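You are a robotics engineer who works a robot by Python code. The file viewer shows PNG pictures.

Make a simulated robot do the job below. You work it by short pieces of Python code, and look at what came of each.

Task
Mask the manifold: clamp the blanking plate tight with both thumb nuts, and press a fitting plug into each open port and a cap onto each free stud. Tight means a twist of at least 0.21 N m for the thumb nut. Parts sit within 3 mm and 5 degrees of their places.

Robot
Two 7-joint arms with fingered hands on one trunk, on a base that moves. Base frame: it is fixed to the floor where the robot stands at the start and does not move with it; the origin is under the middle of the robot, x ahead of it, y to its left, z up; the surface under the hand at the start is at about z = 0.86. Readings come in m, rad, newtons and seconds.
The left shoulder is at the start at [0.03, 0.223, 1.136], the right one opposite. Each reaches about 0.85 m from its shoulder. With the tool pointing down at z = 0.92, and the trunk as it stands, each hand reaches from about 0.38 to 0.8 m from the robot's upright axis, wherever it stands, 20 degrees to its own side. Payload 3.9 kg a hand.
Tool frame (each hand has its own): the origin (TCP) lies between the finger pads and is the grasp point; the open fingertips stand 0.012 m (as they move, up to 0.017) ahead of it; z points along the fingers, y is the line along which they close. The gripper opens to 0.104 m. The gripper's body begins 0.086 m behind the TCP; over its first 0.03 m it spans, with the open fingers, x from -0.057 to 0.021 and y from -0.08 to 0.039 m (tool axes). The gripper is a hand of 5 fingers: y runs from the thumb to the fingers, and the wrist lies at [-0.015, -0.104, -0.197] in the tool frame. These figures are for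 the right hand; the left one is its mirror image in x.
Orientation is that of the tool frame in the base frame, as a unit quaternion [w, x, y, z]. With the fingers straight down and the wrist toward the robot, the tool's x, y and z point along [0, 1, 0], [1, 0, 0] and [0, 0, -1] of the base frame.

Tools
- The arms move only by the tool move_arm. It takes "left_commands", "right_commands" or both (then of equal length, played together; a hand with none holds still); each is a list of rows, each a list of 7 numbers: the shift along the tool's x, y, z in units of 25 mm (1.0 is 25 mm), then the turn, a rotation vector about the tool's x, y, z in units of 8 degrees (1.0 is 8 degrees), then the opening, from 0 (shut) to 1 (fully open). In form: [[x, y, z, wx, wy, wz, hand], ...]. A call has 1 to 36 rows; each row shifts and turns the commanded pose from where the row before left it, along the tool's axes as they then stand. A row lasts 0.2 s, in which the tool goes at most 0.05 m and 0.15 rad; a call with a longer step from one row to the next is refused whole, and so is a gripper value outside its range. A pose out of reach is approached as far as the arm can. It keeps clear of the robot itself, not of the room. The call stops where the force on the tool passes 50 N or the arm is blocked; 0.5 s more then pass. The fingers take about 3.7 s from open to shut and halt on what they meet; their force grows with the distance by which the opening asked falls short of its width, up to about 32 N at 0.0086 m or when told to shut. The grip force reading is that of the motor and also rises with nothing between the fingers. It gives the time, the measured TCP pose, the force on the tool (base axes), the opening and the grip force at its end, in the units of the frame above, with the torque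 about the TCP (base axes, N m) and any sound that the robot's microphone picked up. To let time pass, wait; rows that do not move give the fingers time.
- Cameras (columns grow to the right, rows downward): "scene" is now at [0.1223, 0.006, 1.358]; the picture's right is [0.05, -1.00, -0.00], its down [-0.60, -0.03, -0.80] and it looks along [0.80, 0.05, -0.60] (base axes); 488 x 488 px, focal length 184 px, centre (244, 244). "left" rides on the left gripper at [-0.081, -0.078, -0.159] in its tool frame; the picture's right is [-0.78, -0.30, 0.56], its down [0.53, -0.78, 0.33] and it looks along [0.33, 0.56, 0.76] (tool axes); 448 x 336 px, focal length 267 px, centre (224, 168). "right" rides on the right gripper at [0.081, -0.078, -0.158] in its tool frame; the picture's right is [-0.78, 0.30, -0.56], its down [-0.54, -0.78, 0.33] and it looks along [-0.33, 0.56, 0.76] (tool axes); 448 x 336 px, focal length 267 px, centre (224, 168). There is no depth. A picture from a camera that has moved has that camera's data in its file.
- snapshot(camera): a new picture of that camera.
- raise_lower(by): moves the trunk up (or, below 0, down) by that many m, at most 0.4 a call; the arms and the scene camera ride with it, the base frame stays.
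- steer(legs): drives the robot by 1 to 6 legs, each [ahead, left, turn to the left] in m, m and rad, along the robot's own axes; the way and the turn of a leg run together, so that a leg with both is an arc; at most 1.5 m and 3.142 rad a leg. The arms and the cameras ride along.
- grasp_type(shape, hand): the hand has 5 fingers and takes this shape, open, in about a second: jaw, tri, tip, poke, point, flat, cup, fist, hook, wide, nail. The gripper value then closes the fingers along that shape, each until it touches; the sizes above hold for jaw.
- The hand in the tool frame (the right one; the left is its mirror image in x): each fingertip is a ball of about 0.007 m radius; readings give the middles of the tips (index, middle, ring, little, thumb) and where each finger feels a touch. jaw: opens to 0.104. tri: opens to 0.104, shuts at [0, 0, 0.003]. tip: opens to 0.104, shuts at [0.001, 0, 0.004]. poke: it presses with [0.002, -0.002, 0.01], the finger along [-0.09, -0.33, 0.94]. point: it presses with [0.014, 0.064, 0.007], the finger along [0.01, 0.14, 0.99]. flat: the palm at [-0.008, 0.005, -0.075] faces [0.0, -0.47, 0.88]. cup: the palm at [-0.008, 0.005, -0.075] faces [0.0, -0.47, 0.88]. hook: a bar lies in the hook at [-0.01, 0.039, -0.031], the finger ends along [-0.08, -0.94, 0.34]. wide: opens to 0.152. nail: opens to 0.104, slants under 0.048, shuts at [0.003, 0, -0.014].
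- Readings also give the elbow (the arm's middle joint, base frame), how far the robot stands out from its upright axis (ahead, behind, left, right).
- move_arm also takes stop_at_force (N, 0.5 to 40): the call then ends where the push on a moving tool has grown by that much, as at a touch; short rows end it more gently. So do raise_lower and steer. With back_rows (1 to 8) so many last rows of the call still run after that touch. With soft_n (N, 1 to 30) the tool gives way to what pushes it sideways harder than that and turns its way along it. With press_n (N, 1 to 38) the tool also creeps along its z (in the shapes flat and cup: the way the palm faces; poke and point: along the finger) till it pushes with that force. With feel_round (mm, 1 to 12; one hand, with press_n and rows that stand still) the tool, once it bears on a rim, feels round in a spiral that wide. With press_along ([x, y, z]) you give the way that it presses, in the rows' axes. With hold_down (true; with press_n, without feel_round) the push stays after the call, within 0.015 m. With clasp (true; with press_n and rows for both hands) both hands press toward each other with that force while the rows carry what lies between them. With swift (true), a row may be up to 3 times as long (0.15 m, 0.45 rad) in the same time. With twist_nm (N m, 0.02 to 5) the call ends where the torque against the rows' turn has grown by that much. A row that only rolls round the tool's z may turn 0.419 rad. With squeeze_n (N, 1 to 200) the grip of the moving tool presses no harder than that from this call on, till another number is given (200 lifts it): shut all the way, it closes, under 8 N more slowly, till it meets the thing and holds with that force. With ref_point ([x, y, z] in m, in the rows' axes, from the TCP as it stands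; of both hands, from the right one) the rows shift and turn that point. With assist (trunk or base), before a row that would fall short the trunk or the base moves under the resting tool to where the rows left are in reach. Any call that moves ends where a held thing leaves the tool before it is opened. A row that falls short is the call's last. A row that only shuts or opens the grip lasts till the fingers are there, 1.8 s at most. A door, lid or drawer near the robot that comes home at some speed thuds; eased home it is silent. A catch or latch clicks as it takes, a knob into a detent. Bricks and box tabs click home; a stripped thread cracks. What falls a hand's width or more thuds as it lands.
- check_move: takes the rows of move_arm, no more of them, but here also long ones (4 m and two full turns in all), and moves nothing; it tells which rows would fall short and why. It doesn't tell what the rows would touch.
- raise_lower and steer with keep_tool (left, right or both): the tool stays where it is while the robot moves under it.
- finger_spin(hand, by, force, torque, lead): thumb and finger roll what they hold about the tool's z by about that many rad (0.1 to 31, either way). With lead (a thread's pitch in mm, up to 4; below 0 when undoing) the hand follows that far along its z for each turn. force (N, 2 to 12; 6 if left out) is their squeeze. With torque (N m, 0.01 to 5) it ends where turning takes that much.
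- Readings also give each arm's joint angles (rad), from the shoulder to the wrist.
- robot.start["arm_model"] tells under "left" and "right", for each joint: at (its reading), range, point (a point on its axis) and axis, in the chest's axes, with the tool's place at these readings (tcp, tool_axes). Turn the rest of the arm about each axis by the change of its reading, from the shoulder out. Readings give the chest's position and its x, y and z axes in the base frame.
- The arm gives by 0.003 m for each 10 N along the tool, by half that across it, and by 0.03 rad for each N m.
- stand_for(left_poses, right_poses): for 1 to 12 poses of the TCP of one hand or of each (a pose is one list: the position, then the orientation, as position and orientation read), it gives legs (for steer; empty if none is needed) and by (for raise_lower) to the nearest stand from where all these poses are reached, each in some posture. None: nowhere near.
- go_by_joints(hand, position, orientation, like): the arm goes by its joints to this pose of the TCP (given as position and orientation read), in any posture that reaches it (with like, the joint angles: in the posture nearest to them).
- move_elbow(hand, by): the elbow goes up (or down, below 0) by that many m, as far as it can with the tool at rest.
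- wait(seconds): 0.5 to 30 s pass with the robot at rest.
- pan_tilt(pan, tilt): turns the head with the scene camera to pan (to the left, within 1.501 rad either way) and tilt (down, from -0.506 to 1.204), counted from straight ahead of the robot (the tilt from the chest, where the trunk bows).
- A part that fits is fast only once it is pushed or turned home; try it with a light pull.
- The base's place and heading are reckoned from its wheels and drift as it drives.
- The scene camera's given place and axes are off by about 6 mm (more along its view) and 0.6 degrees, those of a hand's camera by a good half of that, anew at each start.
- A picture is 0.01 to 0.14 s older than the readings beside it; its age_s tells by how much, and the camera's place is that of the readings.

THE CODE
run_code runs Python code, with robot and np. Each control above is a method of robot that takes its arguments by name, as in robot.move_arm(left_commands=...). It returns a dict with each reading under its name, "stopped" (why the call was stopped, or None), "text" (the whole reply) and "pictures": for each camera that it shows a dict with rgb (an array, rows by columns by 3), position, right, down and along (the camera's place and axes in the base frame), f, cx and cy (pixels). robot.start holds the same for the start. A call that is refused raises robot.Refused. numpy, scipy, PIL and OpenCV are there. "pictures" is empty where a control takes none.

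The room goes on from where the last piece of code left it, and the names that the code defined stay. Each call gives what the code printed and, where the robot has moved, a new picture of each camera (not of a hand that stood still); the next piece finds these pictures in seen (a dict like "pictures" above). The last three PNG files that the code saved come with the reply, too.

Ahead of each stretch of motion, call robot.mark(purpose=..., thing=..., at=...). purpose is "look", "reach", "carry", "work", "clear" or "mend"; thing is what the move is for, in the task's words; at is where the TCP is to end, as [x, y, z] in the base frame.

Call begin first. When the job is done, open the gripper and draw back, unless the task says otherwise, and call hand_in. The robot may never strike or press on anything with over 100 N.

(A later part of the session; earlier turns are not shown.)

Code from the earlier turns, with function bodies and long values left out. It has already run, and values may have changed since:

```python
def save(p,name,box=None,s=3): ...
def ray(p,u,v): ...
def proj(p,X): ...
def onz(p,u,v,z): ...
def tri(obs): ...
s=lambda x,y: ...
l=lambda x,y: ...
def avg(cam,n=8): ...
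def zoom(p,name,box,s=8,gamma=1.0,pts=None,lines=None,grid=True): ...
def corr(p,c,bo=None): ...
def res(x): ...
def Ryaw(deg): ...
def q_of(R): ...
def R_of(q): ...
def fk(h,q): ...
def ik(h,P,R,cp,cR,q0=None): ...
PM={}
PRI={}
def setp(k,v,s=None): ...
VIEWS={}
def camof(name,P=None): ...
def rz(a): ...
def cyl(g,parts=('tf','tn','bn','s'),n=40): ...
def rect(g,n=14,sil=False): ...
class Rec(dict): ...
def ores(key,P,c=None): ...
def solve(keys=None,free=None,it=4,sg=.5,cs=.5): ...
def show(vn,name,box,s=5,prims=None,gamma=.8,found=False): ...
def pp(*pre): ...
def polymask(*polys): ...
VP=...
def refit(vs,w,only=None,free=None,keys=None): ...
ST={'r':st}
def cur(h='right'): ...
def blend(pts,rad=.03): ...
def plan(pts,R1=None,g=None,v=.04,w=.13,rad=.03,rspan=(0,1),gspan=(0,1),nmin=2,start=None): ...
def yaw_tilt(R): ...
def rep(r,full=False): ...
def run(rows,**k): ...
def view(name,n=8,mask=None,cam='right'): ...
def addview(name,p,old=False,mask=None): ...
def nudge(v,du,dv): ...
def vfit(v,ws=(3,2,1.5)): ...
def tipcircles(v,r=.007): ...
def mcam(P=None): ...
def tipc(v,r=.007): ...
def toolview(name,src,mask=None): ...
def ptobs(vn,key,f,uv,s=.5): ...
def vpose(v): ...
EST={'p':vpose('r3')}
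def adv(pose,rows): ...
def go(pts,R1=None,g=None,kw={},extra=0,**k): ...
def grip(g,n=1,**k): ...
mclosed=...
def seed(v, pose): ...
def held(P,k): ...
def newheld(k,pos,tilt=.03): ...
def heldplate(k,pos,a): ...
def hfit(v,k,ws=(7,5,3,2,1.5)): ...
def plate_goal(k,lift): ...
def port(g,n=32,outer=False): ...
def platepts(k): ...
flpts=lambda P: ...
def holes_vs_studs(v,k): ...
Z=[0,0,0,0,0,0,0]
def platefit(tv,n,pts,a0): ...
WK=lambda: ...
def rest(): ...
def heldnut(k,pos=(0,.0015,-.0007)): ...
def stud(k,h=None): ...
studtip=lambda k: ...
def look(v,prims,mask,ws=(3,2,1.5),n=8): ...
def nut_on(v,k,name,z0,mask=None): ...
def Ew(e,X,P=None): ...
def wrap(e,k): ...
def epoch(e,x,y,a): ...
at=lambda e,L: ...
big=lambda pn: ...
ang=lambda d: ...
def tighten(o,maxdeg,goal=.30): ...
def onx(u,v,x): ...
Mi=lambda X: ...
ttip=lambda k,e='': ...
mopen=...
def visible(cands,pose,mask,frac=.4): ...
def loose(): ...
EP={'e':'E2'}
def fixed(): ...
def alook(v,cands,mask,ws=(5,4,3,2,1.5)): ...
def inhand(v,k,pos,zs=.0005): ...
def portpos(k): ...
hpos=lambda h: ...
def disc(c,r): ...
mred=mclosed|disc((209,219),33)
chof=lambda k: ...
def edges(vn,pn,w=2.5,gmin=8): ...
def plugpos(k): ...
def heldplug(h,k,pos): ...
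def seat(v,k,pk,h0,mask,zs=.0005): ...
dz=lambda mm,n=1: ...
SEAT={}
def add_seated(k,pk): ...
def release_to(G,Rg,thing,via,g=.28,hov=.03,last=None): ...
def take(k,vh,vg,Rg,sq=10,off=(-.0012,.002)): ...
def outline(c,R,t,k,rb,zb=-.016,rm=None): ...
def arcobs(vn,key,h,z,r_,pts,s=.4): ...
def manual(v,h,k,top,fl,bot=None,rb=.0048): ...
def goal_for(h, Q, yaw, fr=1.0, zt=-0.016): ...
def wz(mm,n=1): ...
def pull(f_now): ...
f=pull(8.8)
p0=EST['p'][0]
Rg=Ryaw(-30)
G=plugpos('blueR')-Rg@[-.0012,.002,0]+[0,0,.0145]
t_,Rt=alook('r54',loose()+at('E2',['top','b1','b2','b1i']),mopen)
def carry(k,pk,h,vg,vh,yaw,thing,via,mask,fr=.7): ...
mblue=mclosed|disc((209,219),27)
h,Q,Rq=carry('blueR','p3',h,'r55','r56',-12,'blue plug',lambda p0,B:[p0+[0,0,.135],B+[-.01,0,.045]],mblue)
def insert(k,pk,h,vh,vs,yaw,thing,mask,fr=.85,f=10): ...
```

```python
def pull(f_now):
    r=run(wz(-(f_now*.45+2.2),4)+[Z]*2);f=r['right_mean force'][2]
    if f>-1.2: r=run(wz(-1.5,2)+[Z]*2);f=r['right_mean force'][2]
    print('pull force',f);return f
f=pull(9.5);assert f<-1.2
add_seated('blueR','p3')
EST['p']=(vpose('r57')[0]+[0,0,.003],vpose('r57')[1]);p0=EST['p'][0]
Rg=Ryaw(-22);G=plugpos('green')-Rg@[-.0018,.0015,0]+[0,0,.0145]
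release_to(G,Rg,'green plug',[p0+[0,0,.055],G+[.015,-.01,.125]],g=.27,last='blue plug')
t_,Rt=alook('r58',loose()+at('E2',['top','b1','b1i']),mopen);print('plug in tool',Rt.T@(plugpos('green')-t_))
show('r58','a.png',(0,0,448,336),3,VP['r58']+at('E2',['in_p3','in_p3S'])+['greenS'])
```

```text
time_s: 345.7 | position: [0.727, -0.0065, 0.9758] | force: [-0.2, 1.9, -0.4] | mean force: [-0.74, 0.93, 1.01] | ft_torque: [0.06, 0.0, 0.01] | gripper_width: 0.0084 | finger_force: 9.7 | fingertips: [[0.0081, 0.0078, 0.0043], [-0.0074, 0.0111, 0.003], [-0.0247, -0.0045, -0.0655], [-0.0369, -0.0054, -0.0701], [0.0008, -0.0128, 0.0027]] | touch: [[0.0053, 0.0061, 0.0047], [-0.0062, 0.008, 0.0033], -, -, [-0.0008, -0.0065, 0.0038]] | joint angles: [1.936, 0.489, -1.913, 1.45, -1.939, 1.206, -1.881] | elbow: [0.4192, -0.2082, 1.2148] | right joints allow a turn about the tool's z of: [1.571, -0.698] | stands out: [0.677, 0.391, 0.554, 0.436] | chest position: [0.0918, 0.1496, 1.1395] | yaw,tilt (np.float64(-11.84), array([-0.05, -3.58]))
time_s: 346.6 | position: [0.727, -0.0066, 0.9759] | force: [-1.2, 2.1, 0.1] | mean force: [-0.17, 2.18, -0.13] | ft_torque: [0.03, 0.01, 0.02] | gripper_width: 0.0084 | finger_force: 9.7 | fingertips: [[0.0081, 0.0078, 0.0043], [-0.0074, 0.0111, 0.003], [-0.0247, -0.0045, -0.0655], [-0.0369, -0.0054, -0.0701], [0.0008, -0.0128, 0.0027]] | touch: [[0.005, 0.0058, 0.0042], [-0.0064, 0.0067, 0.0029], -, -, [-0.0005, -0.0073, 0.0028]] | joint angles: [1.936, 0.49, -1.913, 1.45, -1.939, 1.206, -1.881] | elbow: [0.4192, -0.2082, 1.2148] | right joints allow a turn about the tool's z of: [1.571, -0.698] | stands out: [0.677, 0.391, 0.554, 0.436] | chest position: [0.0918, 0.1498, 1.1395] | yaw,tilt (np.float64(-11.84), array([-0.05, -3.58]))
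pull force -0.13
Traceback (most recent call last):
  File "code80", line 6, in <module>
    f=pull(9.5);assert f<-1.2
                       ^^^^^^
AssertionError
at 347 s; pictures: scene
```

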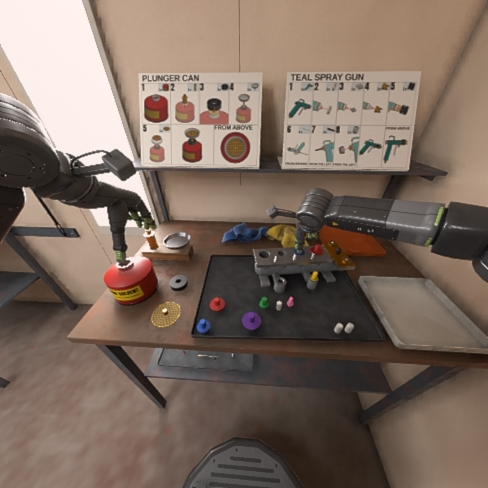

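```python
def pull(f_now):
    z0=cur()[0][2];r=run(wz(-(max(f_now,0)*.6+2.6),4)+[Z]*2);f=r['right_mean force'][2]
    if f>-1.2 and cur()[0][2]-z0<.003: r=run(wz(-2.5,3)+[Z]*2);f=r['right_mean force'][2]
    print('pull force',f,'rise mm',round((cur()[0][2]-z0)*1000,1));return f
f=pull(0);assert f<-1.2
add_seated('blueR','p3')
EST['p']=(vpose('r57')[0]+[0,0,.004],vpose('r57')[1]);p0=EST['p'][0]
Rg=Ryaw(-22);G=plugpos('green')-Rg@[-.0018,.0015,0]+[0,0,.0145]
release_to(G,Rg,'green plug',[p0+[0,0,.055],G+[.015,-.01,.125]],g=.27,last='blue plug')
t_,Rt=alook('r58',loose()+at('E2',['top','b1','b1i']),mopen);print('plug in tool',Rt.T@(plugpos('green')-t_))
show('r58','a.png',(0,0,448,336),3,VP['r58']+at('E2',['in_p3','in_p3S'])+['greenS'])
```

```text
time_s: 347.9 | position: [0.7265, -0.0067, 0.9762] | force: [0.7, 2.6, -4.7] | mean force: [1.28, 1.85, -4.43] | ft_torque: [-0.03, 0.02, 0.0] | gripper_width: 0.0094 | finger_force: 9.7 | fingertips: [[0.0084, 0.0081, 0.0038], [-0.0082, 0.0103, 0.0037], [-0.0247, -0.0045, -0.0655], [-0.0369, -0.0054, -0.0701], [0.0013, -0.0119, 0.0013]] | touch: [[0.0051, 0.0052, 0.0036], [-0.0062, 0.0076, 0.0028], -, -, [0.0001, -0.0068, 0.002]] | joint angles: [1.937, 0.49, -1.913, 1.457, -1.939, 1.211, -1.878] | elbow: [0.4183, -0.2117, 1.2179] | right joints allow a turn about the tool's z of: [1.571, -0.698] | stands out: [0.676, 0.391, 0.554, 0.437] | chest position: [0.0917, 0.1502, 1.139] | yaw,tilt (np.float64(-11.84), array([-0.21, -3.56]))
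pull force -4.43 rise mm 0.3
time_s: 350.7 | position: [0.7258, -0.0067, 0.9762] | force: [-0.5, 0.3, 0.9] | mean force: [0.04, 0.55, -0.34] | ft_torque: [-0.01, 0.01, 0.0] | gripper_width: 0.0298 | finger_force: 0.0 | fingertips: [[0.0094, 0.0211, 0.0042], [-0.0082, 0.0213, 0.0046], [-0.0252, -0.0053, -0.0583], [-0.0373, -0.0081, -0.0626], [-0.0007, -0.0217, 0.0028]] | joint angles: [1.936, 0.489, -1.913, 1.452, -1.939, 1.21, -1.88] | elbow: [0.4171, -0.2116, 1.2167] | right joints allow a turn about the tool's z of: [1.571, -0.698] | stands out: [0.684, 0.391, 0.554, 0.436] | chest position: [0.0916, 0.1485, 1.1398] | yaw,tilt (np.float64(-11.84), array([-0.05, -3.58]))
time_s: 353.8 | position: [0.5638, 0.1134, 0.9235] | force: [-0.1, -0.4, -0.8] | ft_torque: [0.0, -0.02, -0.04] | gripper_width: 0.0298 | finger_force: 0.1 | fingertips: [[0.0094, 0.0211, 0.0042], [-0.0082, 0.0213, 0.0046], [-0.0239, -0.0076, -0.0557], [-0.036, -0.0075, -0.0626], [-0.0007, -0.0217, 0.0028]] | joint angles: [1.934, 0.288, -1.929, 1.93, -1.984, 1.506, -1.077] | elbow: [0.4382, -0.1497, 1.2206] | right joints allow a turn about the tool's z of: [4.887, -1.396] | stands out: [0.519, 0.392, 0.554, 0.362] | chest position: [0.0913, 0.15, 1.1384] | yaw,tilt (np.float64(-21.6), array([-0.13, -0.22]))
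  est [0.5646 0.1145 0.9254] read-est mm [-0.8 -1.1 -1.9]
['greenF', 'purpleF', 'top@E2']
r58 fit 0.14 [0.5636 0.1133 0.9236] (np.float64(-21.45), array([-0.32, -0.35])) seen-est mm [-1.  -1.2 -1.8]
plug in tool [0.     0.0021 0.0427]
at 354 s; pictures: scene, right, a.png
```

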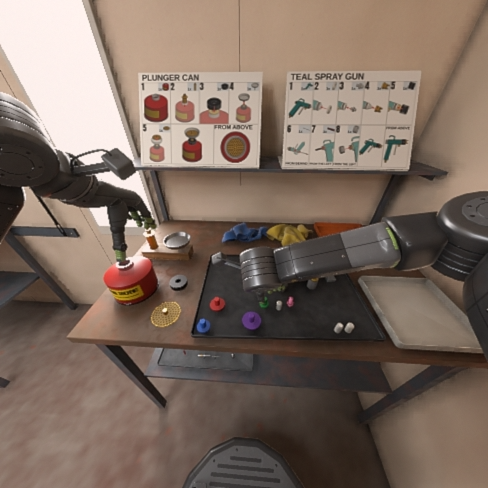

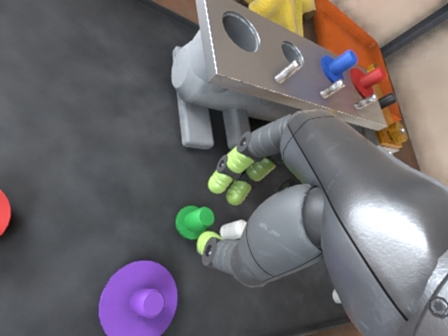

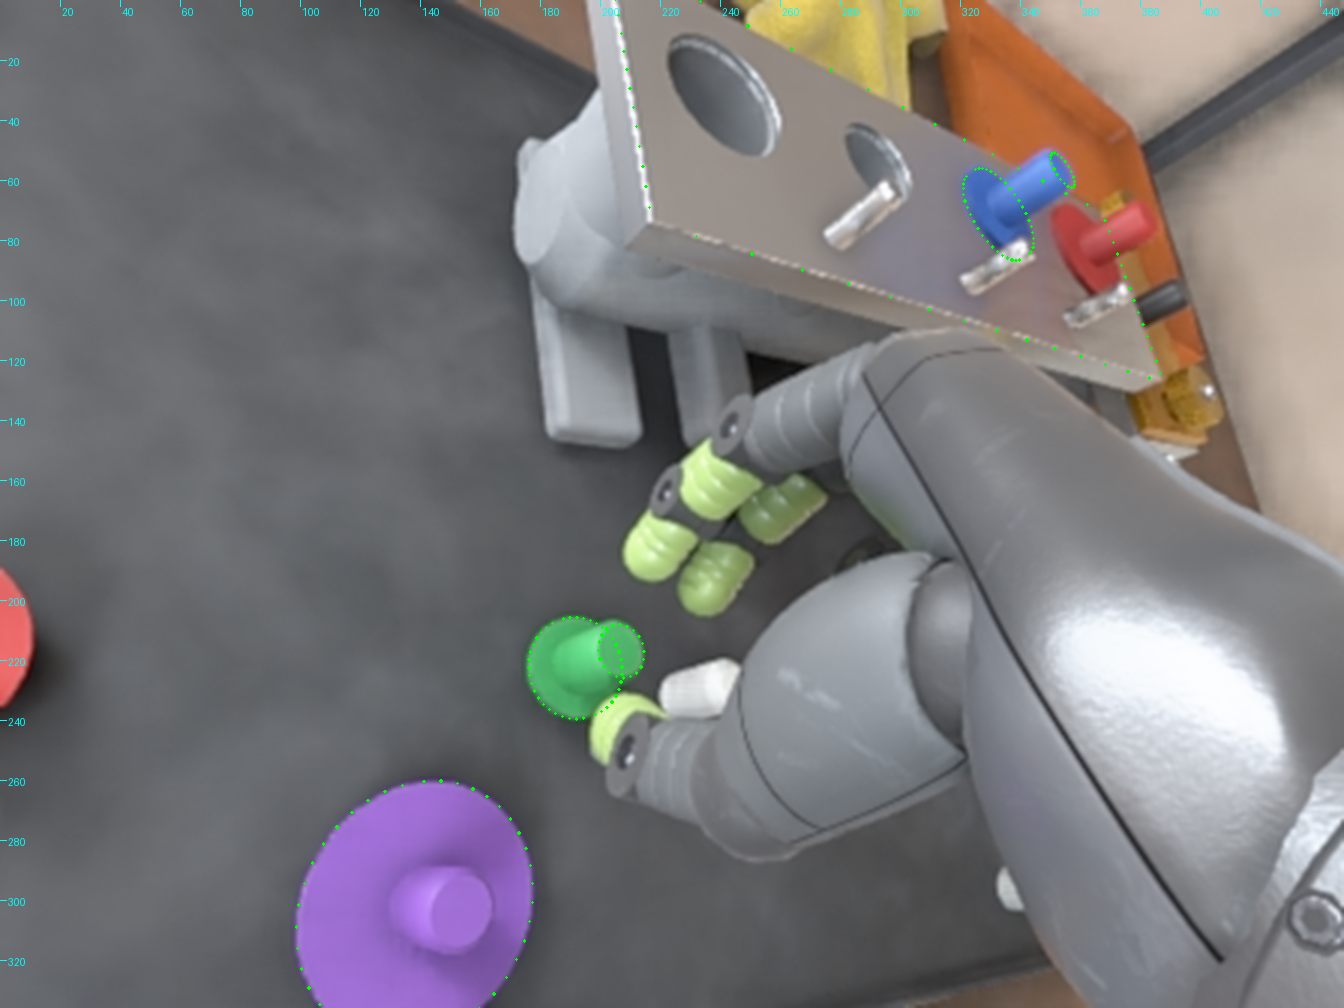

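```python
h=take('green','r58','r59',Rg,9,(-.002,.0016))
zoom(VIEWS['r59']['p'],'b.png',(180,190,245,245),15,.8,lines=outline(mcam(),*held(PM,h),'green',.0078))
```

```text
time_s: 355.7 | position: [0.5652, 0.1156, 0.8974] | force: [0.5, 0.4, -0.1] | ft_torque: [0.01, -0.01, -0.02] | gripper_width: 0.0298 | finger_force: 0.1 | fingertips: [[0.0094, 0.0211, 0.0042], [-0.0082, 0.0213, 0.0046], [-0.0239, -0.0076, -0.0557], [-0.036, -0.0075, -0.0626], [-0.0007, -0.0217, 0.0028]] | joint angles: [1.881, 0.267, -1.962, 1.911, -2.042, 1.491, -1.026] | elbow: [0.4461, -0.1396, 1.2047] | right joints allow a turn about the tool's z of: [4.712, -1.396] | stands out: [0.521, 0.392, 0.554, 0.356] | chest position: [0.0913, 0.1501, 1.1383] | yaw,tilt (np.float64(-22.59), array([0.1 , 0.06]))
  est [0.5646 0.1147 0.8954] read-est mm [0.6 0.9 2. ]
time_s: 358.0 | position: [0.5652, 0.1154, 0.8976] | force: [0.2, -0.2, 0.1] | mean force: [-0.04, 0.03, 0.24] | ft_torque: [-0.01, -0.04, 0.01] | gripper_width: 0.0084 | finger_force: 6.7 | fingertips: [[0.0082, 0.0058, 0.0033], [-0.0097, 0.0097, 0.0036], [-0.0253, -0.005, -0.0625], [-0.0358, -0.0078, -0.0683], [0.001, -0.0151, 0.0033]] | touch: [[0.0038, 0.0032, 0.0036], [-0.006, 0.0062, 0.0035], -, -, [-0.001, -0.0091, 0.0024]] | joint angles: [1.881, 0.267, -1.962, 1.911, -2.04, 1.491, -1.026] | elbow: [0.445, -0.143, 1.2078] | right joints allow a turn about the tool's z of: [4.712, -1.396] | stands out: [0.512, 0.392, 0.554, 0.356] | chest position: [0.0913, 0.1501, 1.1383] | yaw,tilt (np.float64(-22.59), array([-0.06,  0.1 ]))
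['purpleF', 'top@E2']
r59 fit 0.15 [0.5657 0.1156 0.897 ] (np.float64(-22.52), array([0.01, 0.1 ])) seen-est mm [1.1 0.9 1.6]
plug in tool [-0.0033  0.0009  0.0161]
held fit 0.3
h59.x=-2.3(0.2)  h59.y=-1.9(0.3)  h59.z=16.1(0.5)  h59.rx=26.4(20.5)  h59.ry=69.7(12.6)
at 358 s; pictures: scene, right, a.png, b.png
```

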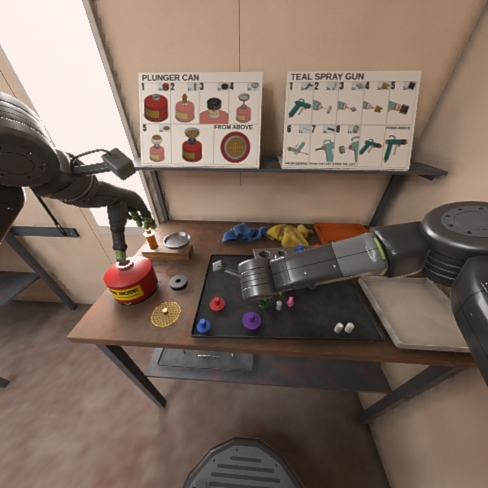

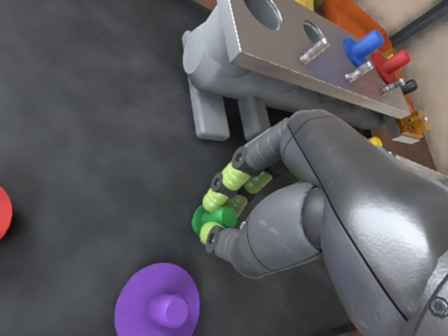

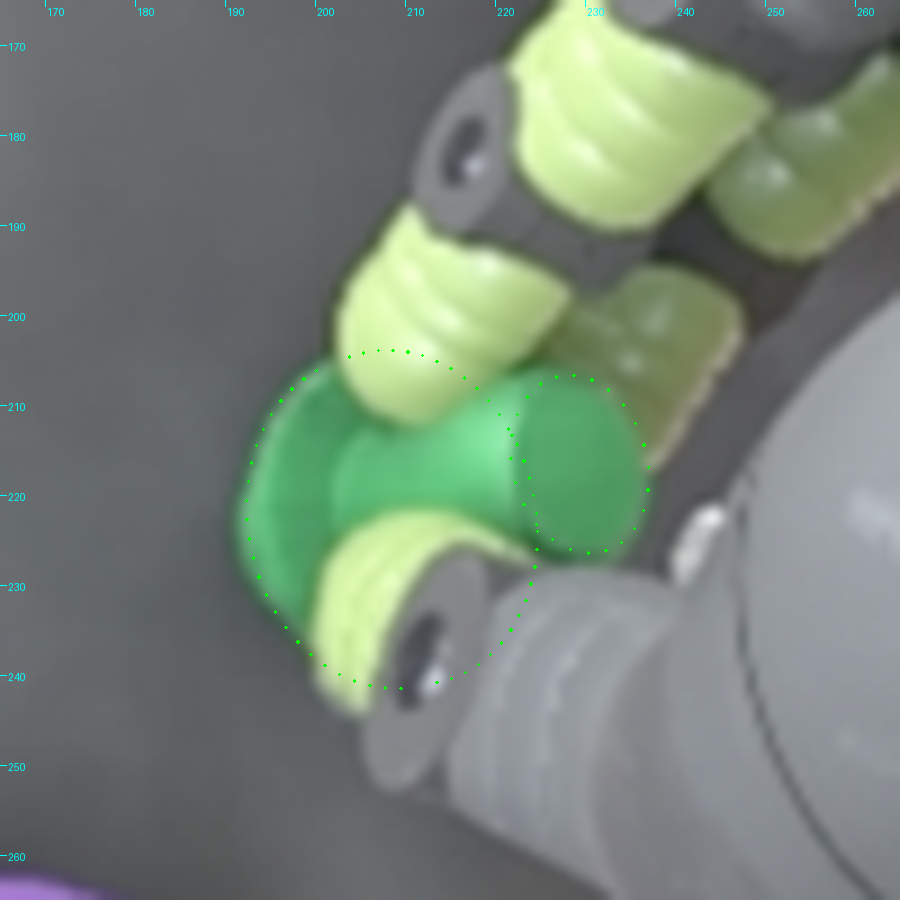

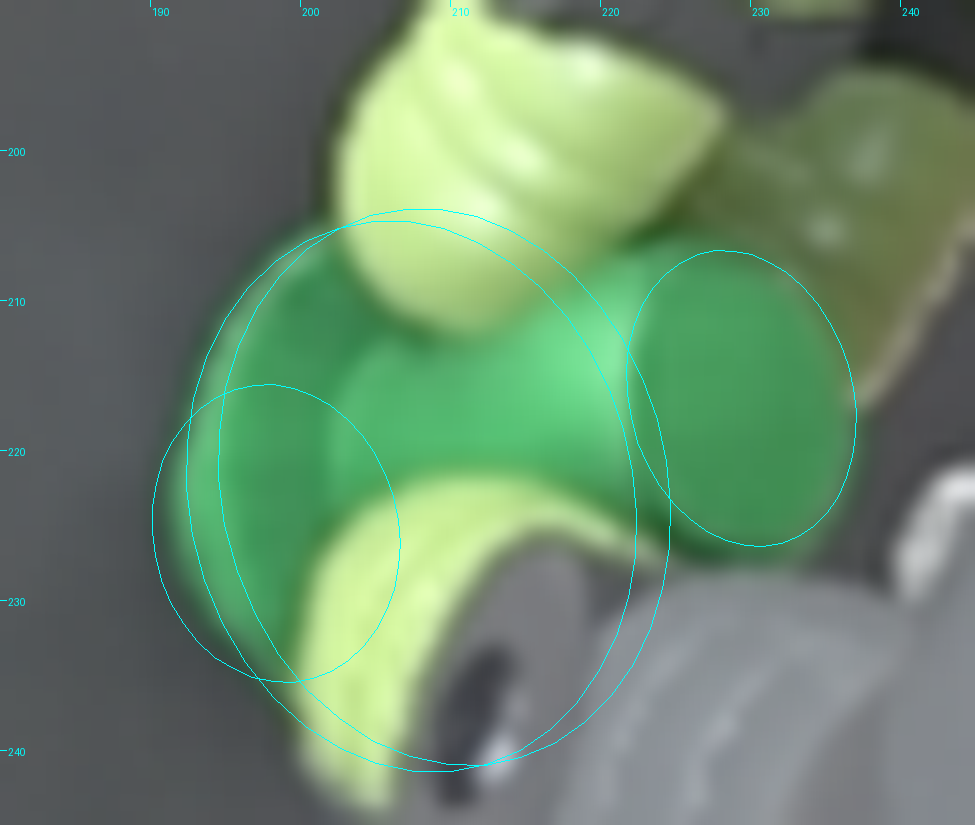

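```python
mgreen=mclosed|disc((208,222),21)
B,Rq=goal_for(h,portpos('b1'),-66,.4)
print(robot.check_move(right_commands=plan([vpose('r59')[0]+[0,0,.08],B+[0,0,.03],B-[0,0,.015]],Rq,0,start=vpose('r59')))['text'])
h,Q,Rq=carry('green','b1',h,'r59','r60',-66,'green plug',lambda p0,B:[p0+[0,0,.088],B+[-.004,0,.036]],mgreen,.4)
zoom(VIEWS['r60']['p'],'b.png',(175,190,245,250),14,.8,lines=outline(mcam(),*held(PM,h),'green',.0078))
```

```text
every row is in reach
right fingertips at the last pose, as now bent (base frame): [[0.64, 0.057, 0.931], [0.626, 0.047, 0.931], [0.606, 0.055, 0.998], [0.596, 0.052, 1.003], [0.625, 0.073, 0.931]]
time_s: 360.4 | position: [0.63, 0.0569, 0.9584] | force: [-0.2, 0.5, -0.2] | ft_torque: [0.02, 0.01, -0.03] | gripper_width: 0.0079 | finger_force: 6.4 | fingertips: [[0.0091, 0.0055, 0.0034], [-0.0097, 0.0097, 0.0036], [-0.0257, -0.0043, -0.0661], [-0.0375, -0.0064, -0.0713], [-0.0002, -0.0157, 0.0029]] | touch: [[0.0038, 0.0019, 0.0046], [-0.0059, 0.0047, 0.0044], -, -, [-0.0007, -0.0092, 0.0028]] | joint angles: [1.923, 0.192, -1.904, 1.447, -1.71, 1.812, -0.826] | elbow: [0.445, -0.118, 1.2173] | right joints allow a turn about the tool's z of: [1.396, -1.92] | stands out: [0.569, 0.392, 0.554, 0.337] | chest position: [0.0915, 0.1501, 1.1383] | yaw,tilt (np.float64(-66.09), array([-1.18, -1.07]))
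  est [0.6306 0.0592 0.9583] read-est mm [-0.6 -2.3  0.1]
['top@E2', 'p1@E2', 'p2@E2', 'p1o@E2', 'p2o@E2', 'b1@E2', 'b1i@E2', 'plate2@E2', 'knob2@E2', 'nutN@E2', 'in_p4@E2', 'in_p3@E2']
r60 fit 0.27 [0.6301 0.0571 0.9593] (np.float64(-65.91), array([-1.26, -0.97])) seen-est mm [-0.5 -2.1  1. ]
port in tool [ 0.0004 -0.004   0.042 ]
held fit 0.25
h60.x=-3.0(0.3)  h60.y=-1.7(0.3)  h60.z=16.1(0.5)  h60.rx=-7.4(17.4)  h60.ry=29.4(12.5)
tip-port mm [-1.5 -3.2 10. ] tilt [-0.5  0.7]
at 360 s; pictures: scene, right, a.png, b.png
```

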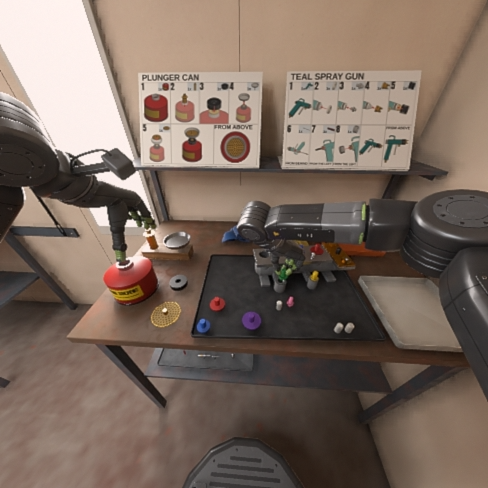

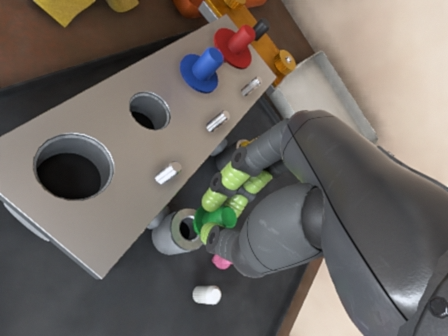

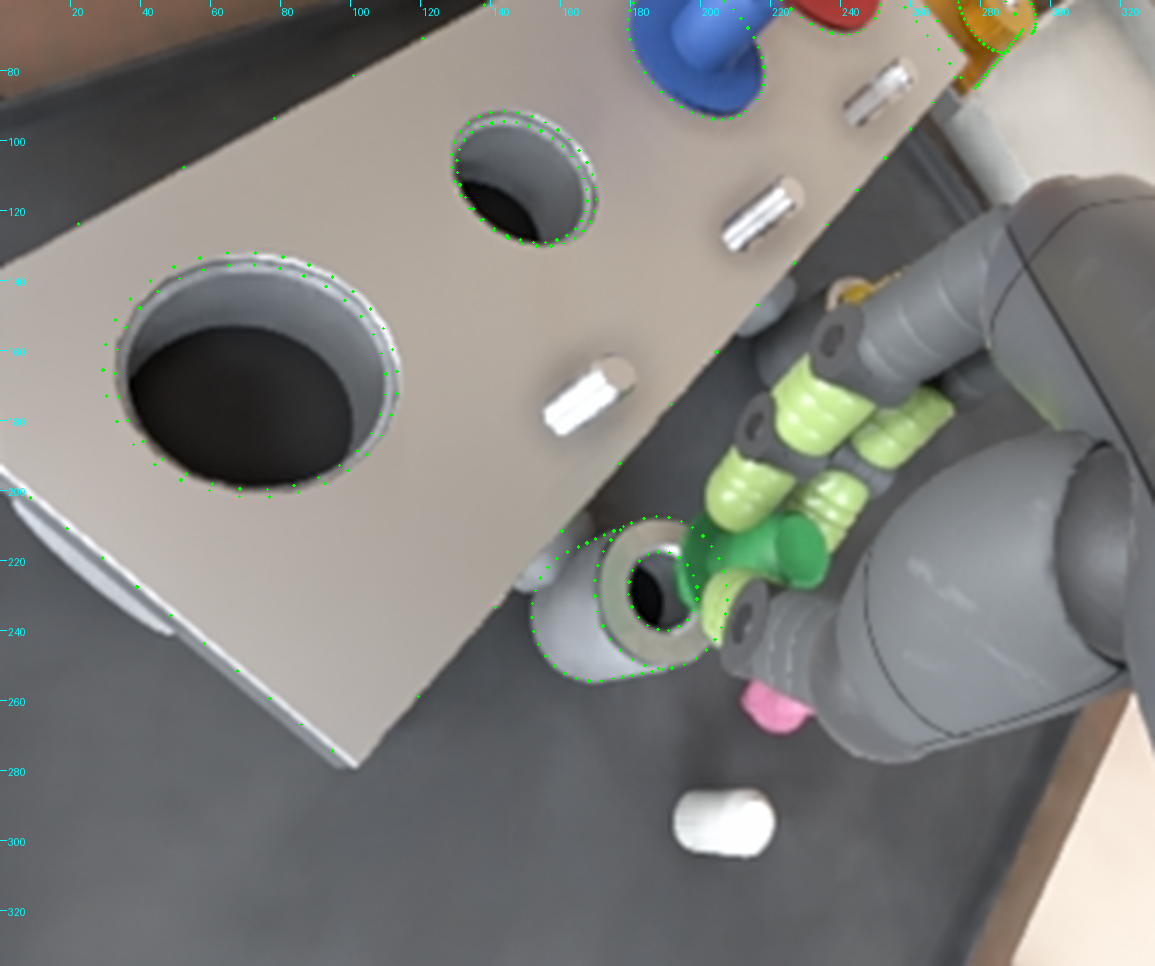

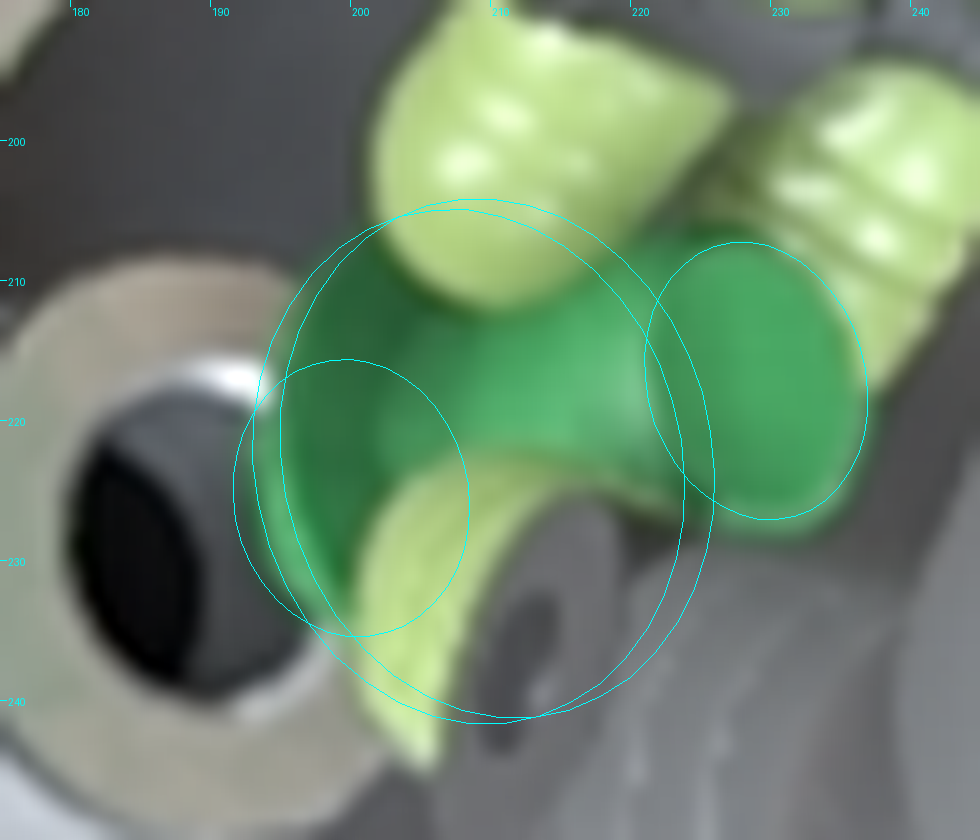

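```python
r=insert('green','b1',h,'r60','r61',-66,'green plug',mgreen,fr=.7)
```

```text
time_s: 363.9 | position: [0.6326, 0.0603, 0.9336] | force: [1.1, -2.1, 2.5] | ft_torque: [-0.01, 0.02, 0.04] | gripper_width: 0.0081 | finger_force: 8.9 | fingertips: [[0.0081, 0.0061, 0.0031], [-0.0086, 0.0102, 0.0031], [-0.0257, -0.0043, -0.0661], [-0.0375, -0.0064, -0.0713], [-0.0004, -0.0152, 0.003]] | touch: [[0.0035, 0.0024, 0.0028], [-0.0073, 0.0064, 0.0038], -, -, [-0.0018, -0.0083, 0.0038]] | joint angles: [1.878, 0.178, -1.92, 1.433, -1.735, 1.778, -0.801] | elbow: [0.4468, -0.113, 1.2067] | right joints allow a turn about the tool's z of: [1.396, -1.92] | stands out: [0.571, 0.392, 0.554, 0.333] | chest position: [0.0914, 0.1497, 1.1383] | heard: snap | stopped in row 15 (right hand): the force on the tool changed by as much as was asked; the commanded pose now lies on the row's line, as far along as the tool got | yaw,tilt (np.float64(-66.21), array([-1.19, -0.48]))
['top@E2', 'p1@E2', 'p2@E2', 'p1o@E2', 'p2o@E2', 'b1@E2', 'plate2@E2', 'knob2@E2', 'nutN@E2', 'in_p4@E2', 'in_p3@E2']
r61 fit 0.28 [0.6319 0.0615 0.9339] (np.float64(-66.05), array([-1.15, -0.48])) seen-est mm [-0.7  1.2  0.3]
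port in tool [-0.0038 -0.0003  0.0167]
at 364 s; pictures: scene, right, b.png
```

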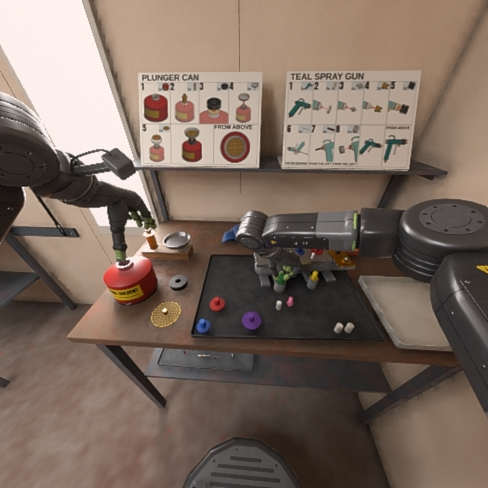

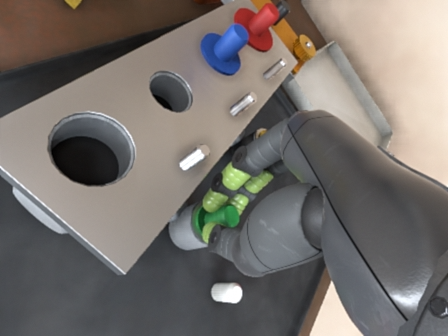

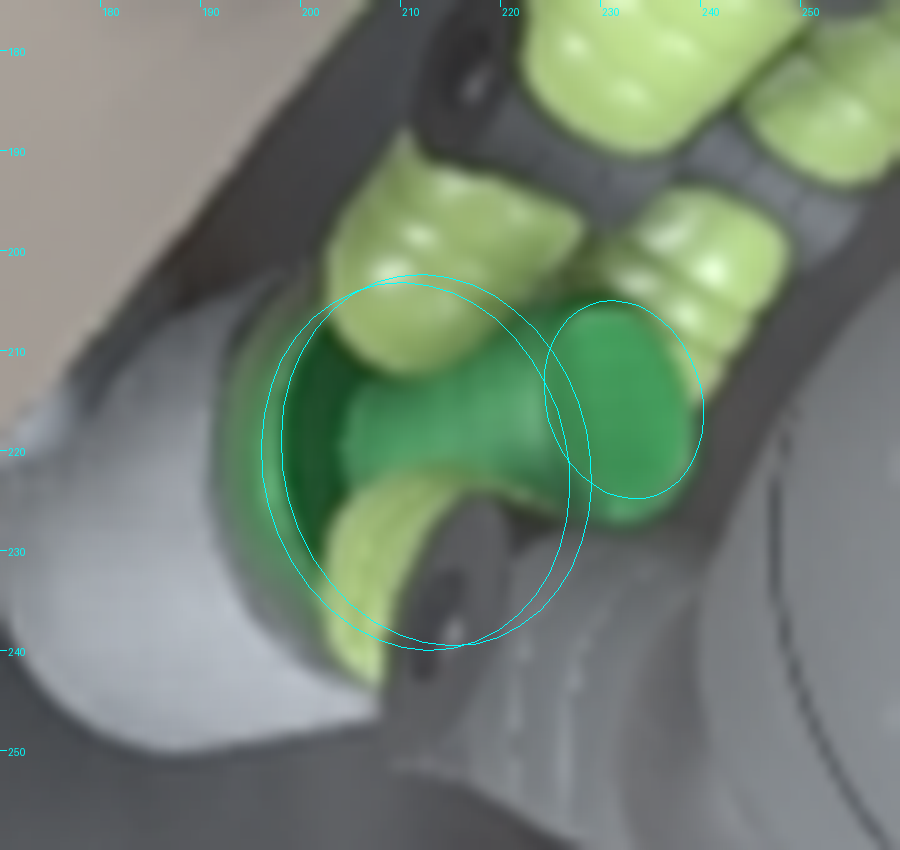

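```python
f=pull(2.0);assert f<-1.2
add_seated('green','b1')
EST['p']=(vpose('r61')[0]+[0,0,.002],vpose('r61')[1]);p0=EST['p'][0]
Rg=Ryaw(-10);G=plugpos('redL')-Rg@[-.002,.001,0]+[0,0,.0145]
robot.mark(purpose='clear',thing='green plug',at=[float(x) for x in p0]);grip(.27,1)
robot.mark(purpose='reach',thing='red plug',at=[float(x) for x in G])
pts=[p0+[-.002,0,.05],G+[.008,-.02,.07],G+[0,0,.03]]
print(robot.check_move(right_commands=plan(pts,Rg,.27,start=EST['p'],rspan=(.25,.9),v=.03))['text'])
go(pts,Rg,.27,rad=.025,rspan=(.25,.9),v=.03,extra=1)
t_,Rt=alook('r62',loose()+at('E2',['top','p1']),mopen);print('plug in tool',Rt.T@(plugpos('redL')-t_))
show('r62','a.png',(0,0,448,336),3,VP['r62']+['redLS'])
```

```text
time_s: 365.2 | position: [0.6323, 0.0612, 0.9349] | force: [2.1, -1.7, -5.0] | mean force: [1.94, -2.11, -4.26] | ft_torque: [-0.07, -0.02, 0.01] | gripper_width: 0.0073 | finger_force: 9.3 | fingertips: [[0.0081, 0.0061, 0.0031], [-0.0086, 0.0102, 0.0031], [-0.0257, -0.0043, -0.0661], [-0.0375, -0.0064, -0.0713], [-0.0003, -0.0128, 0.0034]] | touch: [[0.0039, 0.0037, 0.0035], [-0.0065, 0.0069, 0.0043], -, -, [-0.0019, -0.0075, 0.0029]] | joint angles: [1.881, 0.18, -1.918, 1.442, -1.733, 1.78, -0.798] | elbow: [0.4502, -0.1125, 1.2087] | right joints allow a turn about the tool's z of: [1.396, -1.92] | stands out: [0.57, 0.391, 0.554, 0.334] | chest position: [0.0933, 0.1492, 1.1378] | yaw,tilt (np.float64(-65.99), array([-1.19, -0.49]))
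pull force -4.26 rise mm 1.3
time_s: 367.6 | position: [0.6325, 0.061, 0.9344] | force: [0.4, 0.3, -0.8] | mean force: [0.25, -0.24, -0.15] | ft_torque: [0.03, -0.01, 0.0] | gripper_width: 0.0279 | finger_force: 0.0 | fingertips: [[0.0077, 0.0211, 0.0043], [-0.0082, 0.0202, 0.0041], [-0.0256, -0.0073, -0.0572], [-0.0371, -0.0077, -0.0632], [0.0003, -0.0224, 0.0035]] | joint angles: [1.88, 0.182, -1.918, 1.438, -1.735, 1.777, -0.799] | elbow: [0.45, -0.1142, 1.2061] | right joints allow a turn about the tool's z of: [1.396, -1.92] | stands out: [0.571, 0.392, 0.554, 0.334] | chest position: [0.0909, 0.1502, 1.1375] | yaw,tilt (np.float64(-66.1), array([-1.21, -0.37]))
every row is in reach
right fingertips at the last pose, as now bent (base frame): [[0.576, 0.262, 0.924], [0.573, 0.246, 0.923], [0.543, 0.234, 0.984], [0.54, 0.222, 0.99], [0.532, 0.261, 0.925]]
time_s: 371.1 | position: [0.554, 0.2561, 0.929] | force: [0.4, -0.9, 0.7] | ft_torque: [0.02, 0.01, 0.01] | gripper_width: 0.0278 | finger_force: 0.0 | fingertips: [[0.0077, 0.0211, 0.0043], [-0.0082, 0.0202, 0.0041], [-0.0249, -0.0064, -0.0558], [-0.0358, -0.008, -0.0614], [0.0003, -0.0224, 0.0035]] | joint angles: [1.845, -0.045, -1.792, 1.648, -2.005, 1.522, -1.222] | elbow: [0.4516, -0.0391, 1.1984] | right joints allow a turn about the tool's z of: [1.222, -1.396] | stands out: [0.512, 0.392, 0.554, 0.278] | chest position: [0.0923, 0.15, 1.1361] | yaw,tilt (np.float64(-9.9), array([-0.06,  0.25]))
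  est [0.5538 0.2567 0.9254] read-est mm [ 0.2 -0.6  3.6]
['blueLF', 'redLF', 'purpleF', 'top@E2', 'p1@E2']
r62 fit 0.25 [0.5537 0.256  0.9283] (np.float64(-9.86), array([-0.11,  0.24])) seen-est mm [-0.  -0.7  2.9]
plug in tool [-0.0015  0.001   0.0474]
at 371 s; pictures: scene, right, a.png
```

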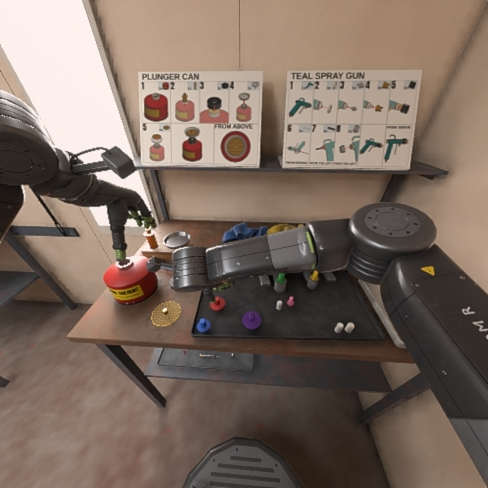

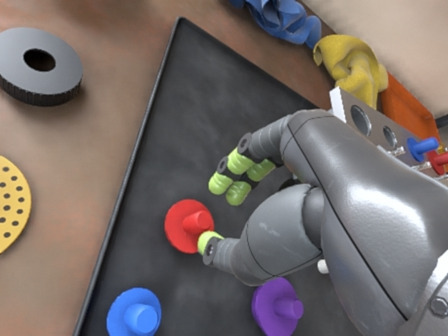

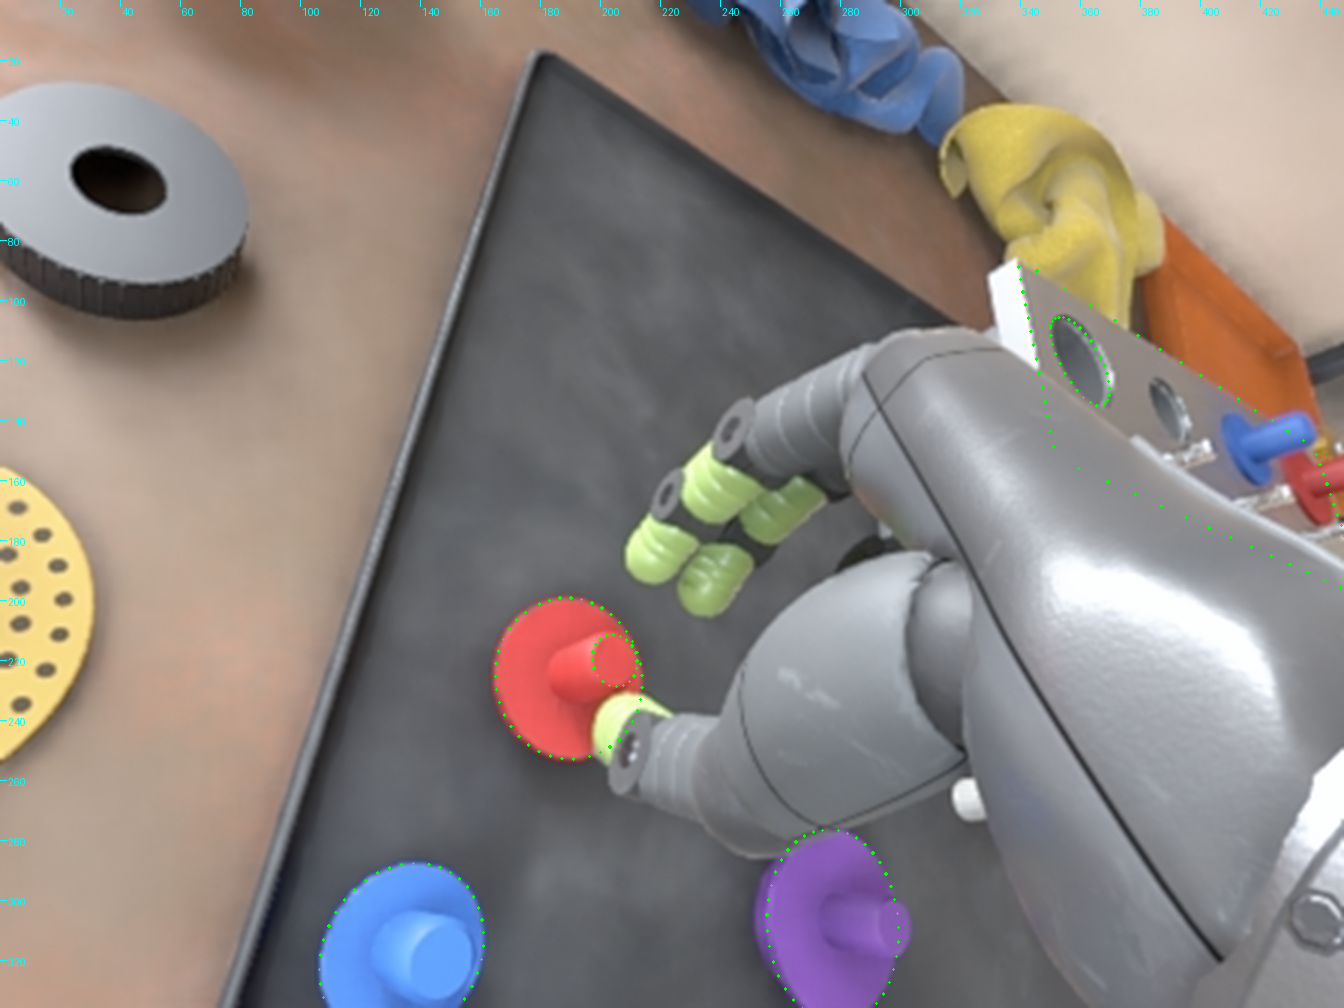

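```python
PM['p1.r']=.0177;PRI['p1.r']=(.0177,.00005);PM['p1.y']-=.0005
WV=[v for v in VP if not v.startswith('T')]
for w in (1.5,1.2): print(refit(WV,w,only=lambda pn:pn.startswith('p1'),keys=WK()))
pp('p1','E2')
h=take('redL','r62','r63',Rg,10,(-.0018,.001))
h,Q,Rq=carry('redL','p1',h,'r63','r64',-5,'red plug',lambda p0,B:[p0+[0,0,.05],[.62,.185,1.025],B+[-.006,.005,.04]],mred,.5)
```

```text
0.169284678910621
0.1701931244585544
p1.x=704.7(0.3)  p1.y=114.3(0.4)  p1.r=17.7(0.0)
E2.x=5.8(0.1)  E2.y=-0.4(0.1)  E2.a=44.4(0.5)
time_s: 373.4 | position: [0.5528, 0.258, 0.8927] | force: [0.8, 0.4, 0.3] | ft_torque: [-0.01, 0.02, -0.03] | gripper_width: 0.0278 | finger_force: 0.1 | fingertips: [[0.0077, 0.0211, 0.0043], [-0.0082, 0.0202, 0.0041], [-0.0249, -0.0064, -0.0558], [-0.0358, -0.008, -0.0614], [0.0003, -0.0224, 0.0035]] | joint angles: [1.592, -0.031, -1.653, 1.632, -2.248, 1.667, -1.302] | elbow: [0.4573, -0.0419, 1.1175] | right joints allow a turn about the tool's z of: [1.222, -1.396] | stands out: [0.512, 0.392, 0.554, 0.277] | chest position: [0.0925, 0.1501, 1.1364] | yaw,tilt (np.float64(-9.9), array([-0.06,  0.25]))
  est [0.5537 0.2563 0.8954] read-est mm [-0.9  1.7 -2.7]
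time_s: 375.6 | position: [0.5524, 0.2578, 0.8928] | force: [-0.5, -0.5, -0.1] | mean force: [0.08, 0.05, 0.2] | ft_torque: [0.04, -0.02, 0.02] | gripper_width: 0.0077 | finger_force: 7.5 | fingertips: [[0.0095, 0.0067, 0.004], [-0.0087, 0.0111, 0.0043], [-0.0252, -0.0057, -0.0648], [-0.036, -0.0067, -0.0695], [-0.0005, -0.0125, 0.0036]] | touch: [[0.0034, 0.0035, 0.0038], [-0.0069, 0.0071, 0.0043], -, -, [-0.0011, -0.008, 0.0031]] | joint angles: [1.592, -0.031, -1.653, 1.634, -2.248, 1.667, -1.3] | elbow: [0.4555, -0.0467, 1.1195] | right joints allow a turn about the tool's z of: [1.222, -1.396] | stands out: [0.504, 0.392, 0.554, 0.277] | chest position: [0.0923, 0.15, 1.1364] | yaw,tilt (np.float64(-9.9), array([-0.06,  0.25]))
['blueLF', 'purpleF', 'top@E2']
r63 fit 0.23 [0.553  0.258  0.8936] (np.float64(-9.93), array([-0.02,  0.3 ])) seen-est mm [-0.7  1.7 -1.8]
plug in tool [-0.0034  0.002   0.0127]
held fit 0.15
h63.x=-3.0(0.2)  h63.y=-0.6(0.2)  h63.z=12.5(0.5)  h63.rx=19.6(15.0)  h63.ry=24.7(10.6)
time_s: 378.3 | position: [0.7074, 0.1165, 0.9973] | force: [0.8, 0.0, 0.0] | ft_torque: [0.04, 0.01, 0.01] | gripper_width: 0.0064 | finger_force: 6.7 | fingertips: [[0.0095, 0.0067, 0.004], [-0.0087, 0.0111, 0.0043], [-0.0246, -0.0046, -0.0658], [-0.037, -0.0052, -0.071], [-0.0002, -0.0139, 0.0028]] | touch: [[0.0046, 0.0031, 0.0044], [-0.0069, 0.0071, 0.0048], -, -, [-0.0016, -0.0078, 0.0029]] | joint angles: [1.728, 0.29, -1.517, 1.405, -2.128, 1.445, -1.92] | elbow: [0.4515, -0.1482, 1.1647] | right joints allow a turn about the tool's z of: [1.396, -0.873] | stands out: [0.657, 0.392, 0.554, 0.362] | chest position: [0.0927, 0.1494, 1.1383] | yaw,tilt (np.float64(-5.26), array([ 0.59, -1.32]))
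  est [0.7072 0.1166 0.996 ] read-est mm [ 0.2 -0.1  1.3]
['top@E2', 'b1@E2']
r64 fit 0.14 [0.7065 0.1176 0.9966] (np.float64(-5.29), array([ 0.59, -1.2 ])) seen-est mm [-0.7  1.   0.6]
port in tool [-0.0031 -0.0003  0.0381]
held fit 0.41
h64.x=-2.9(0.2)  h64.y=-0.9(0.3)  h64.z=12.5(0.5)  h64.rx=17.4(15.6)  h64.ry=28.6(12.6)
tip-port mm [-0.9  1.   9.6] tilt [ 0.3 -0.5]
at 378 s; pictures: scene, right, a.png, b.png
```

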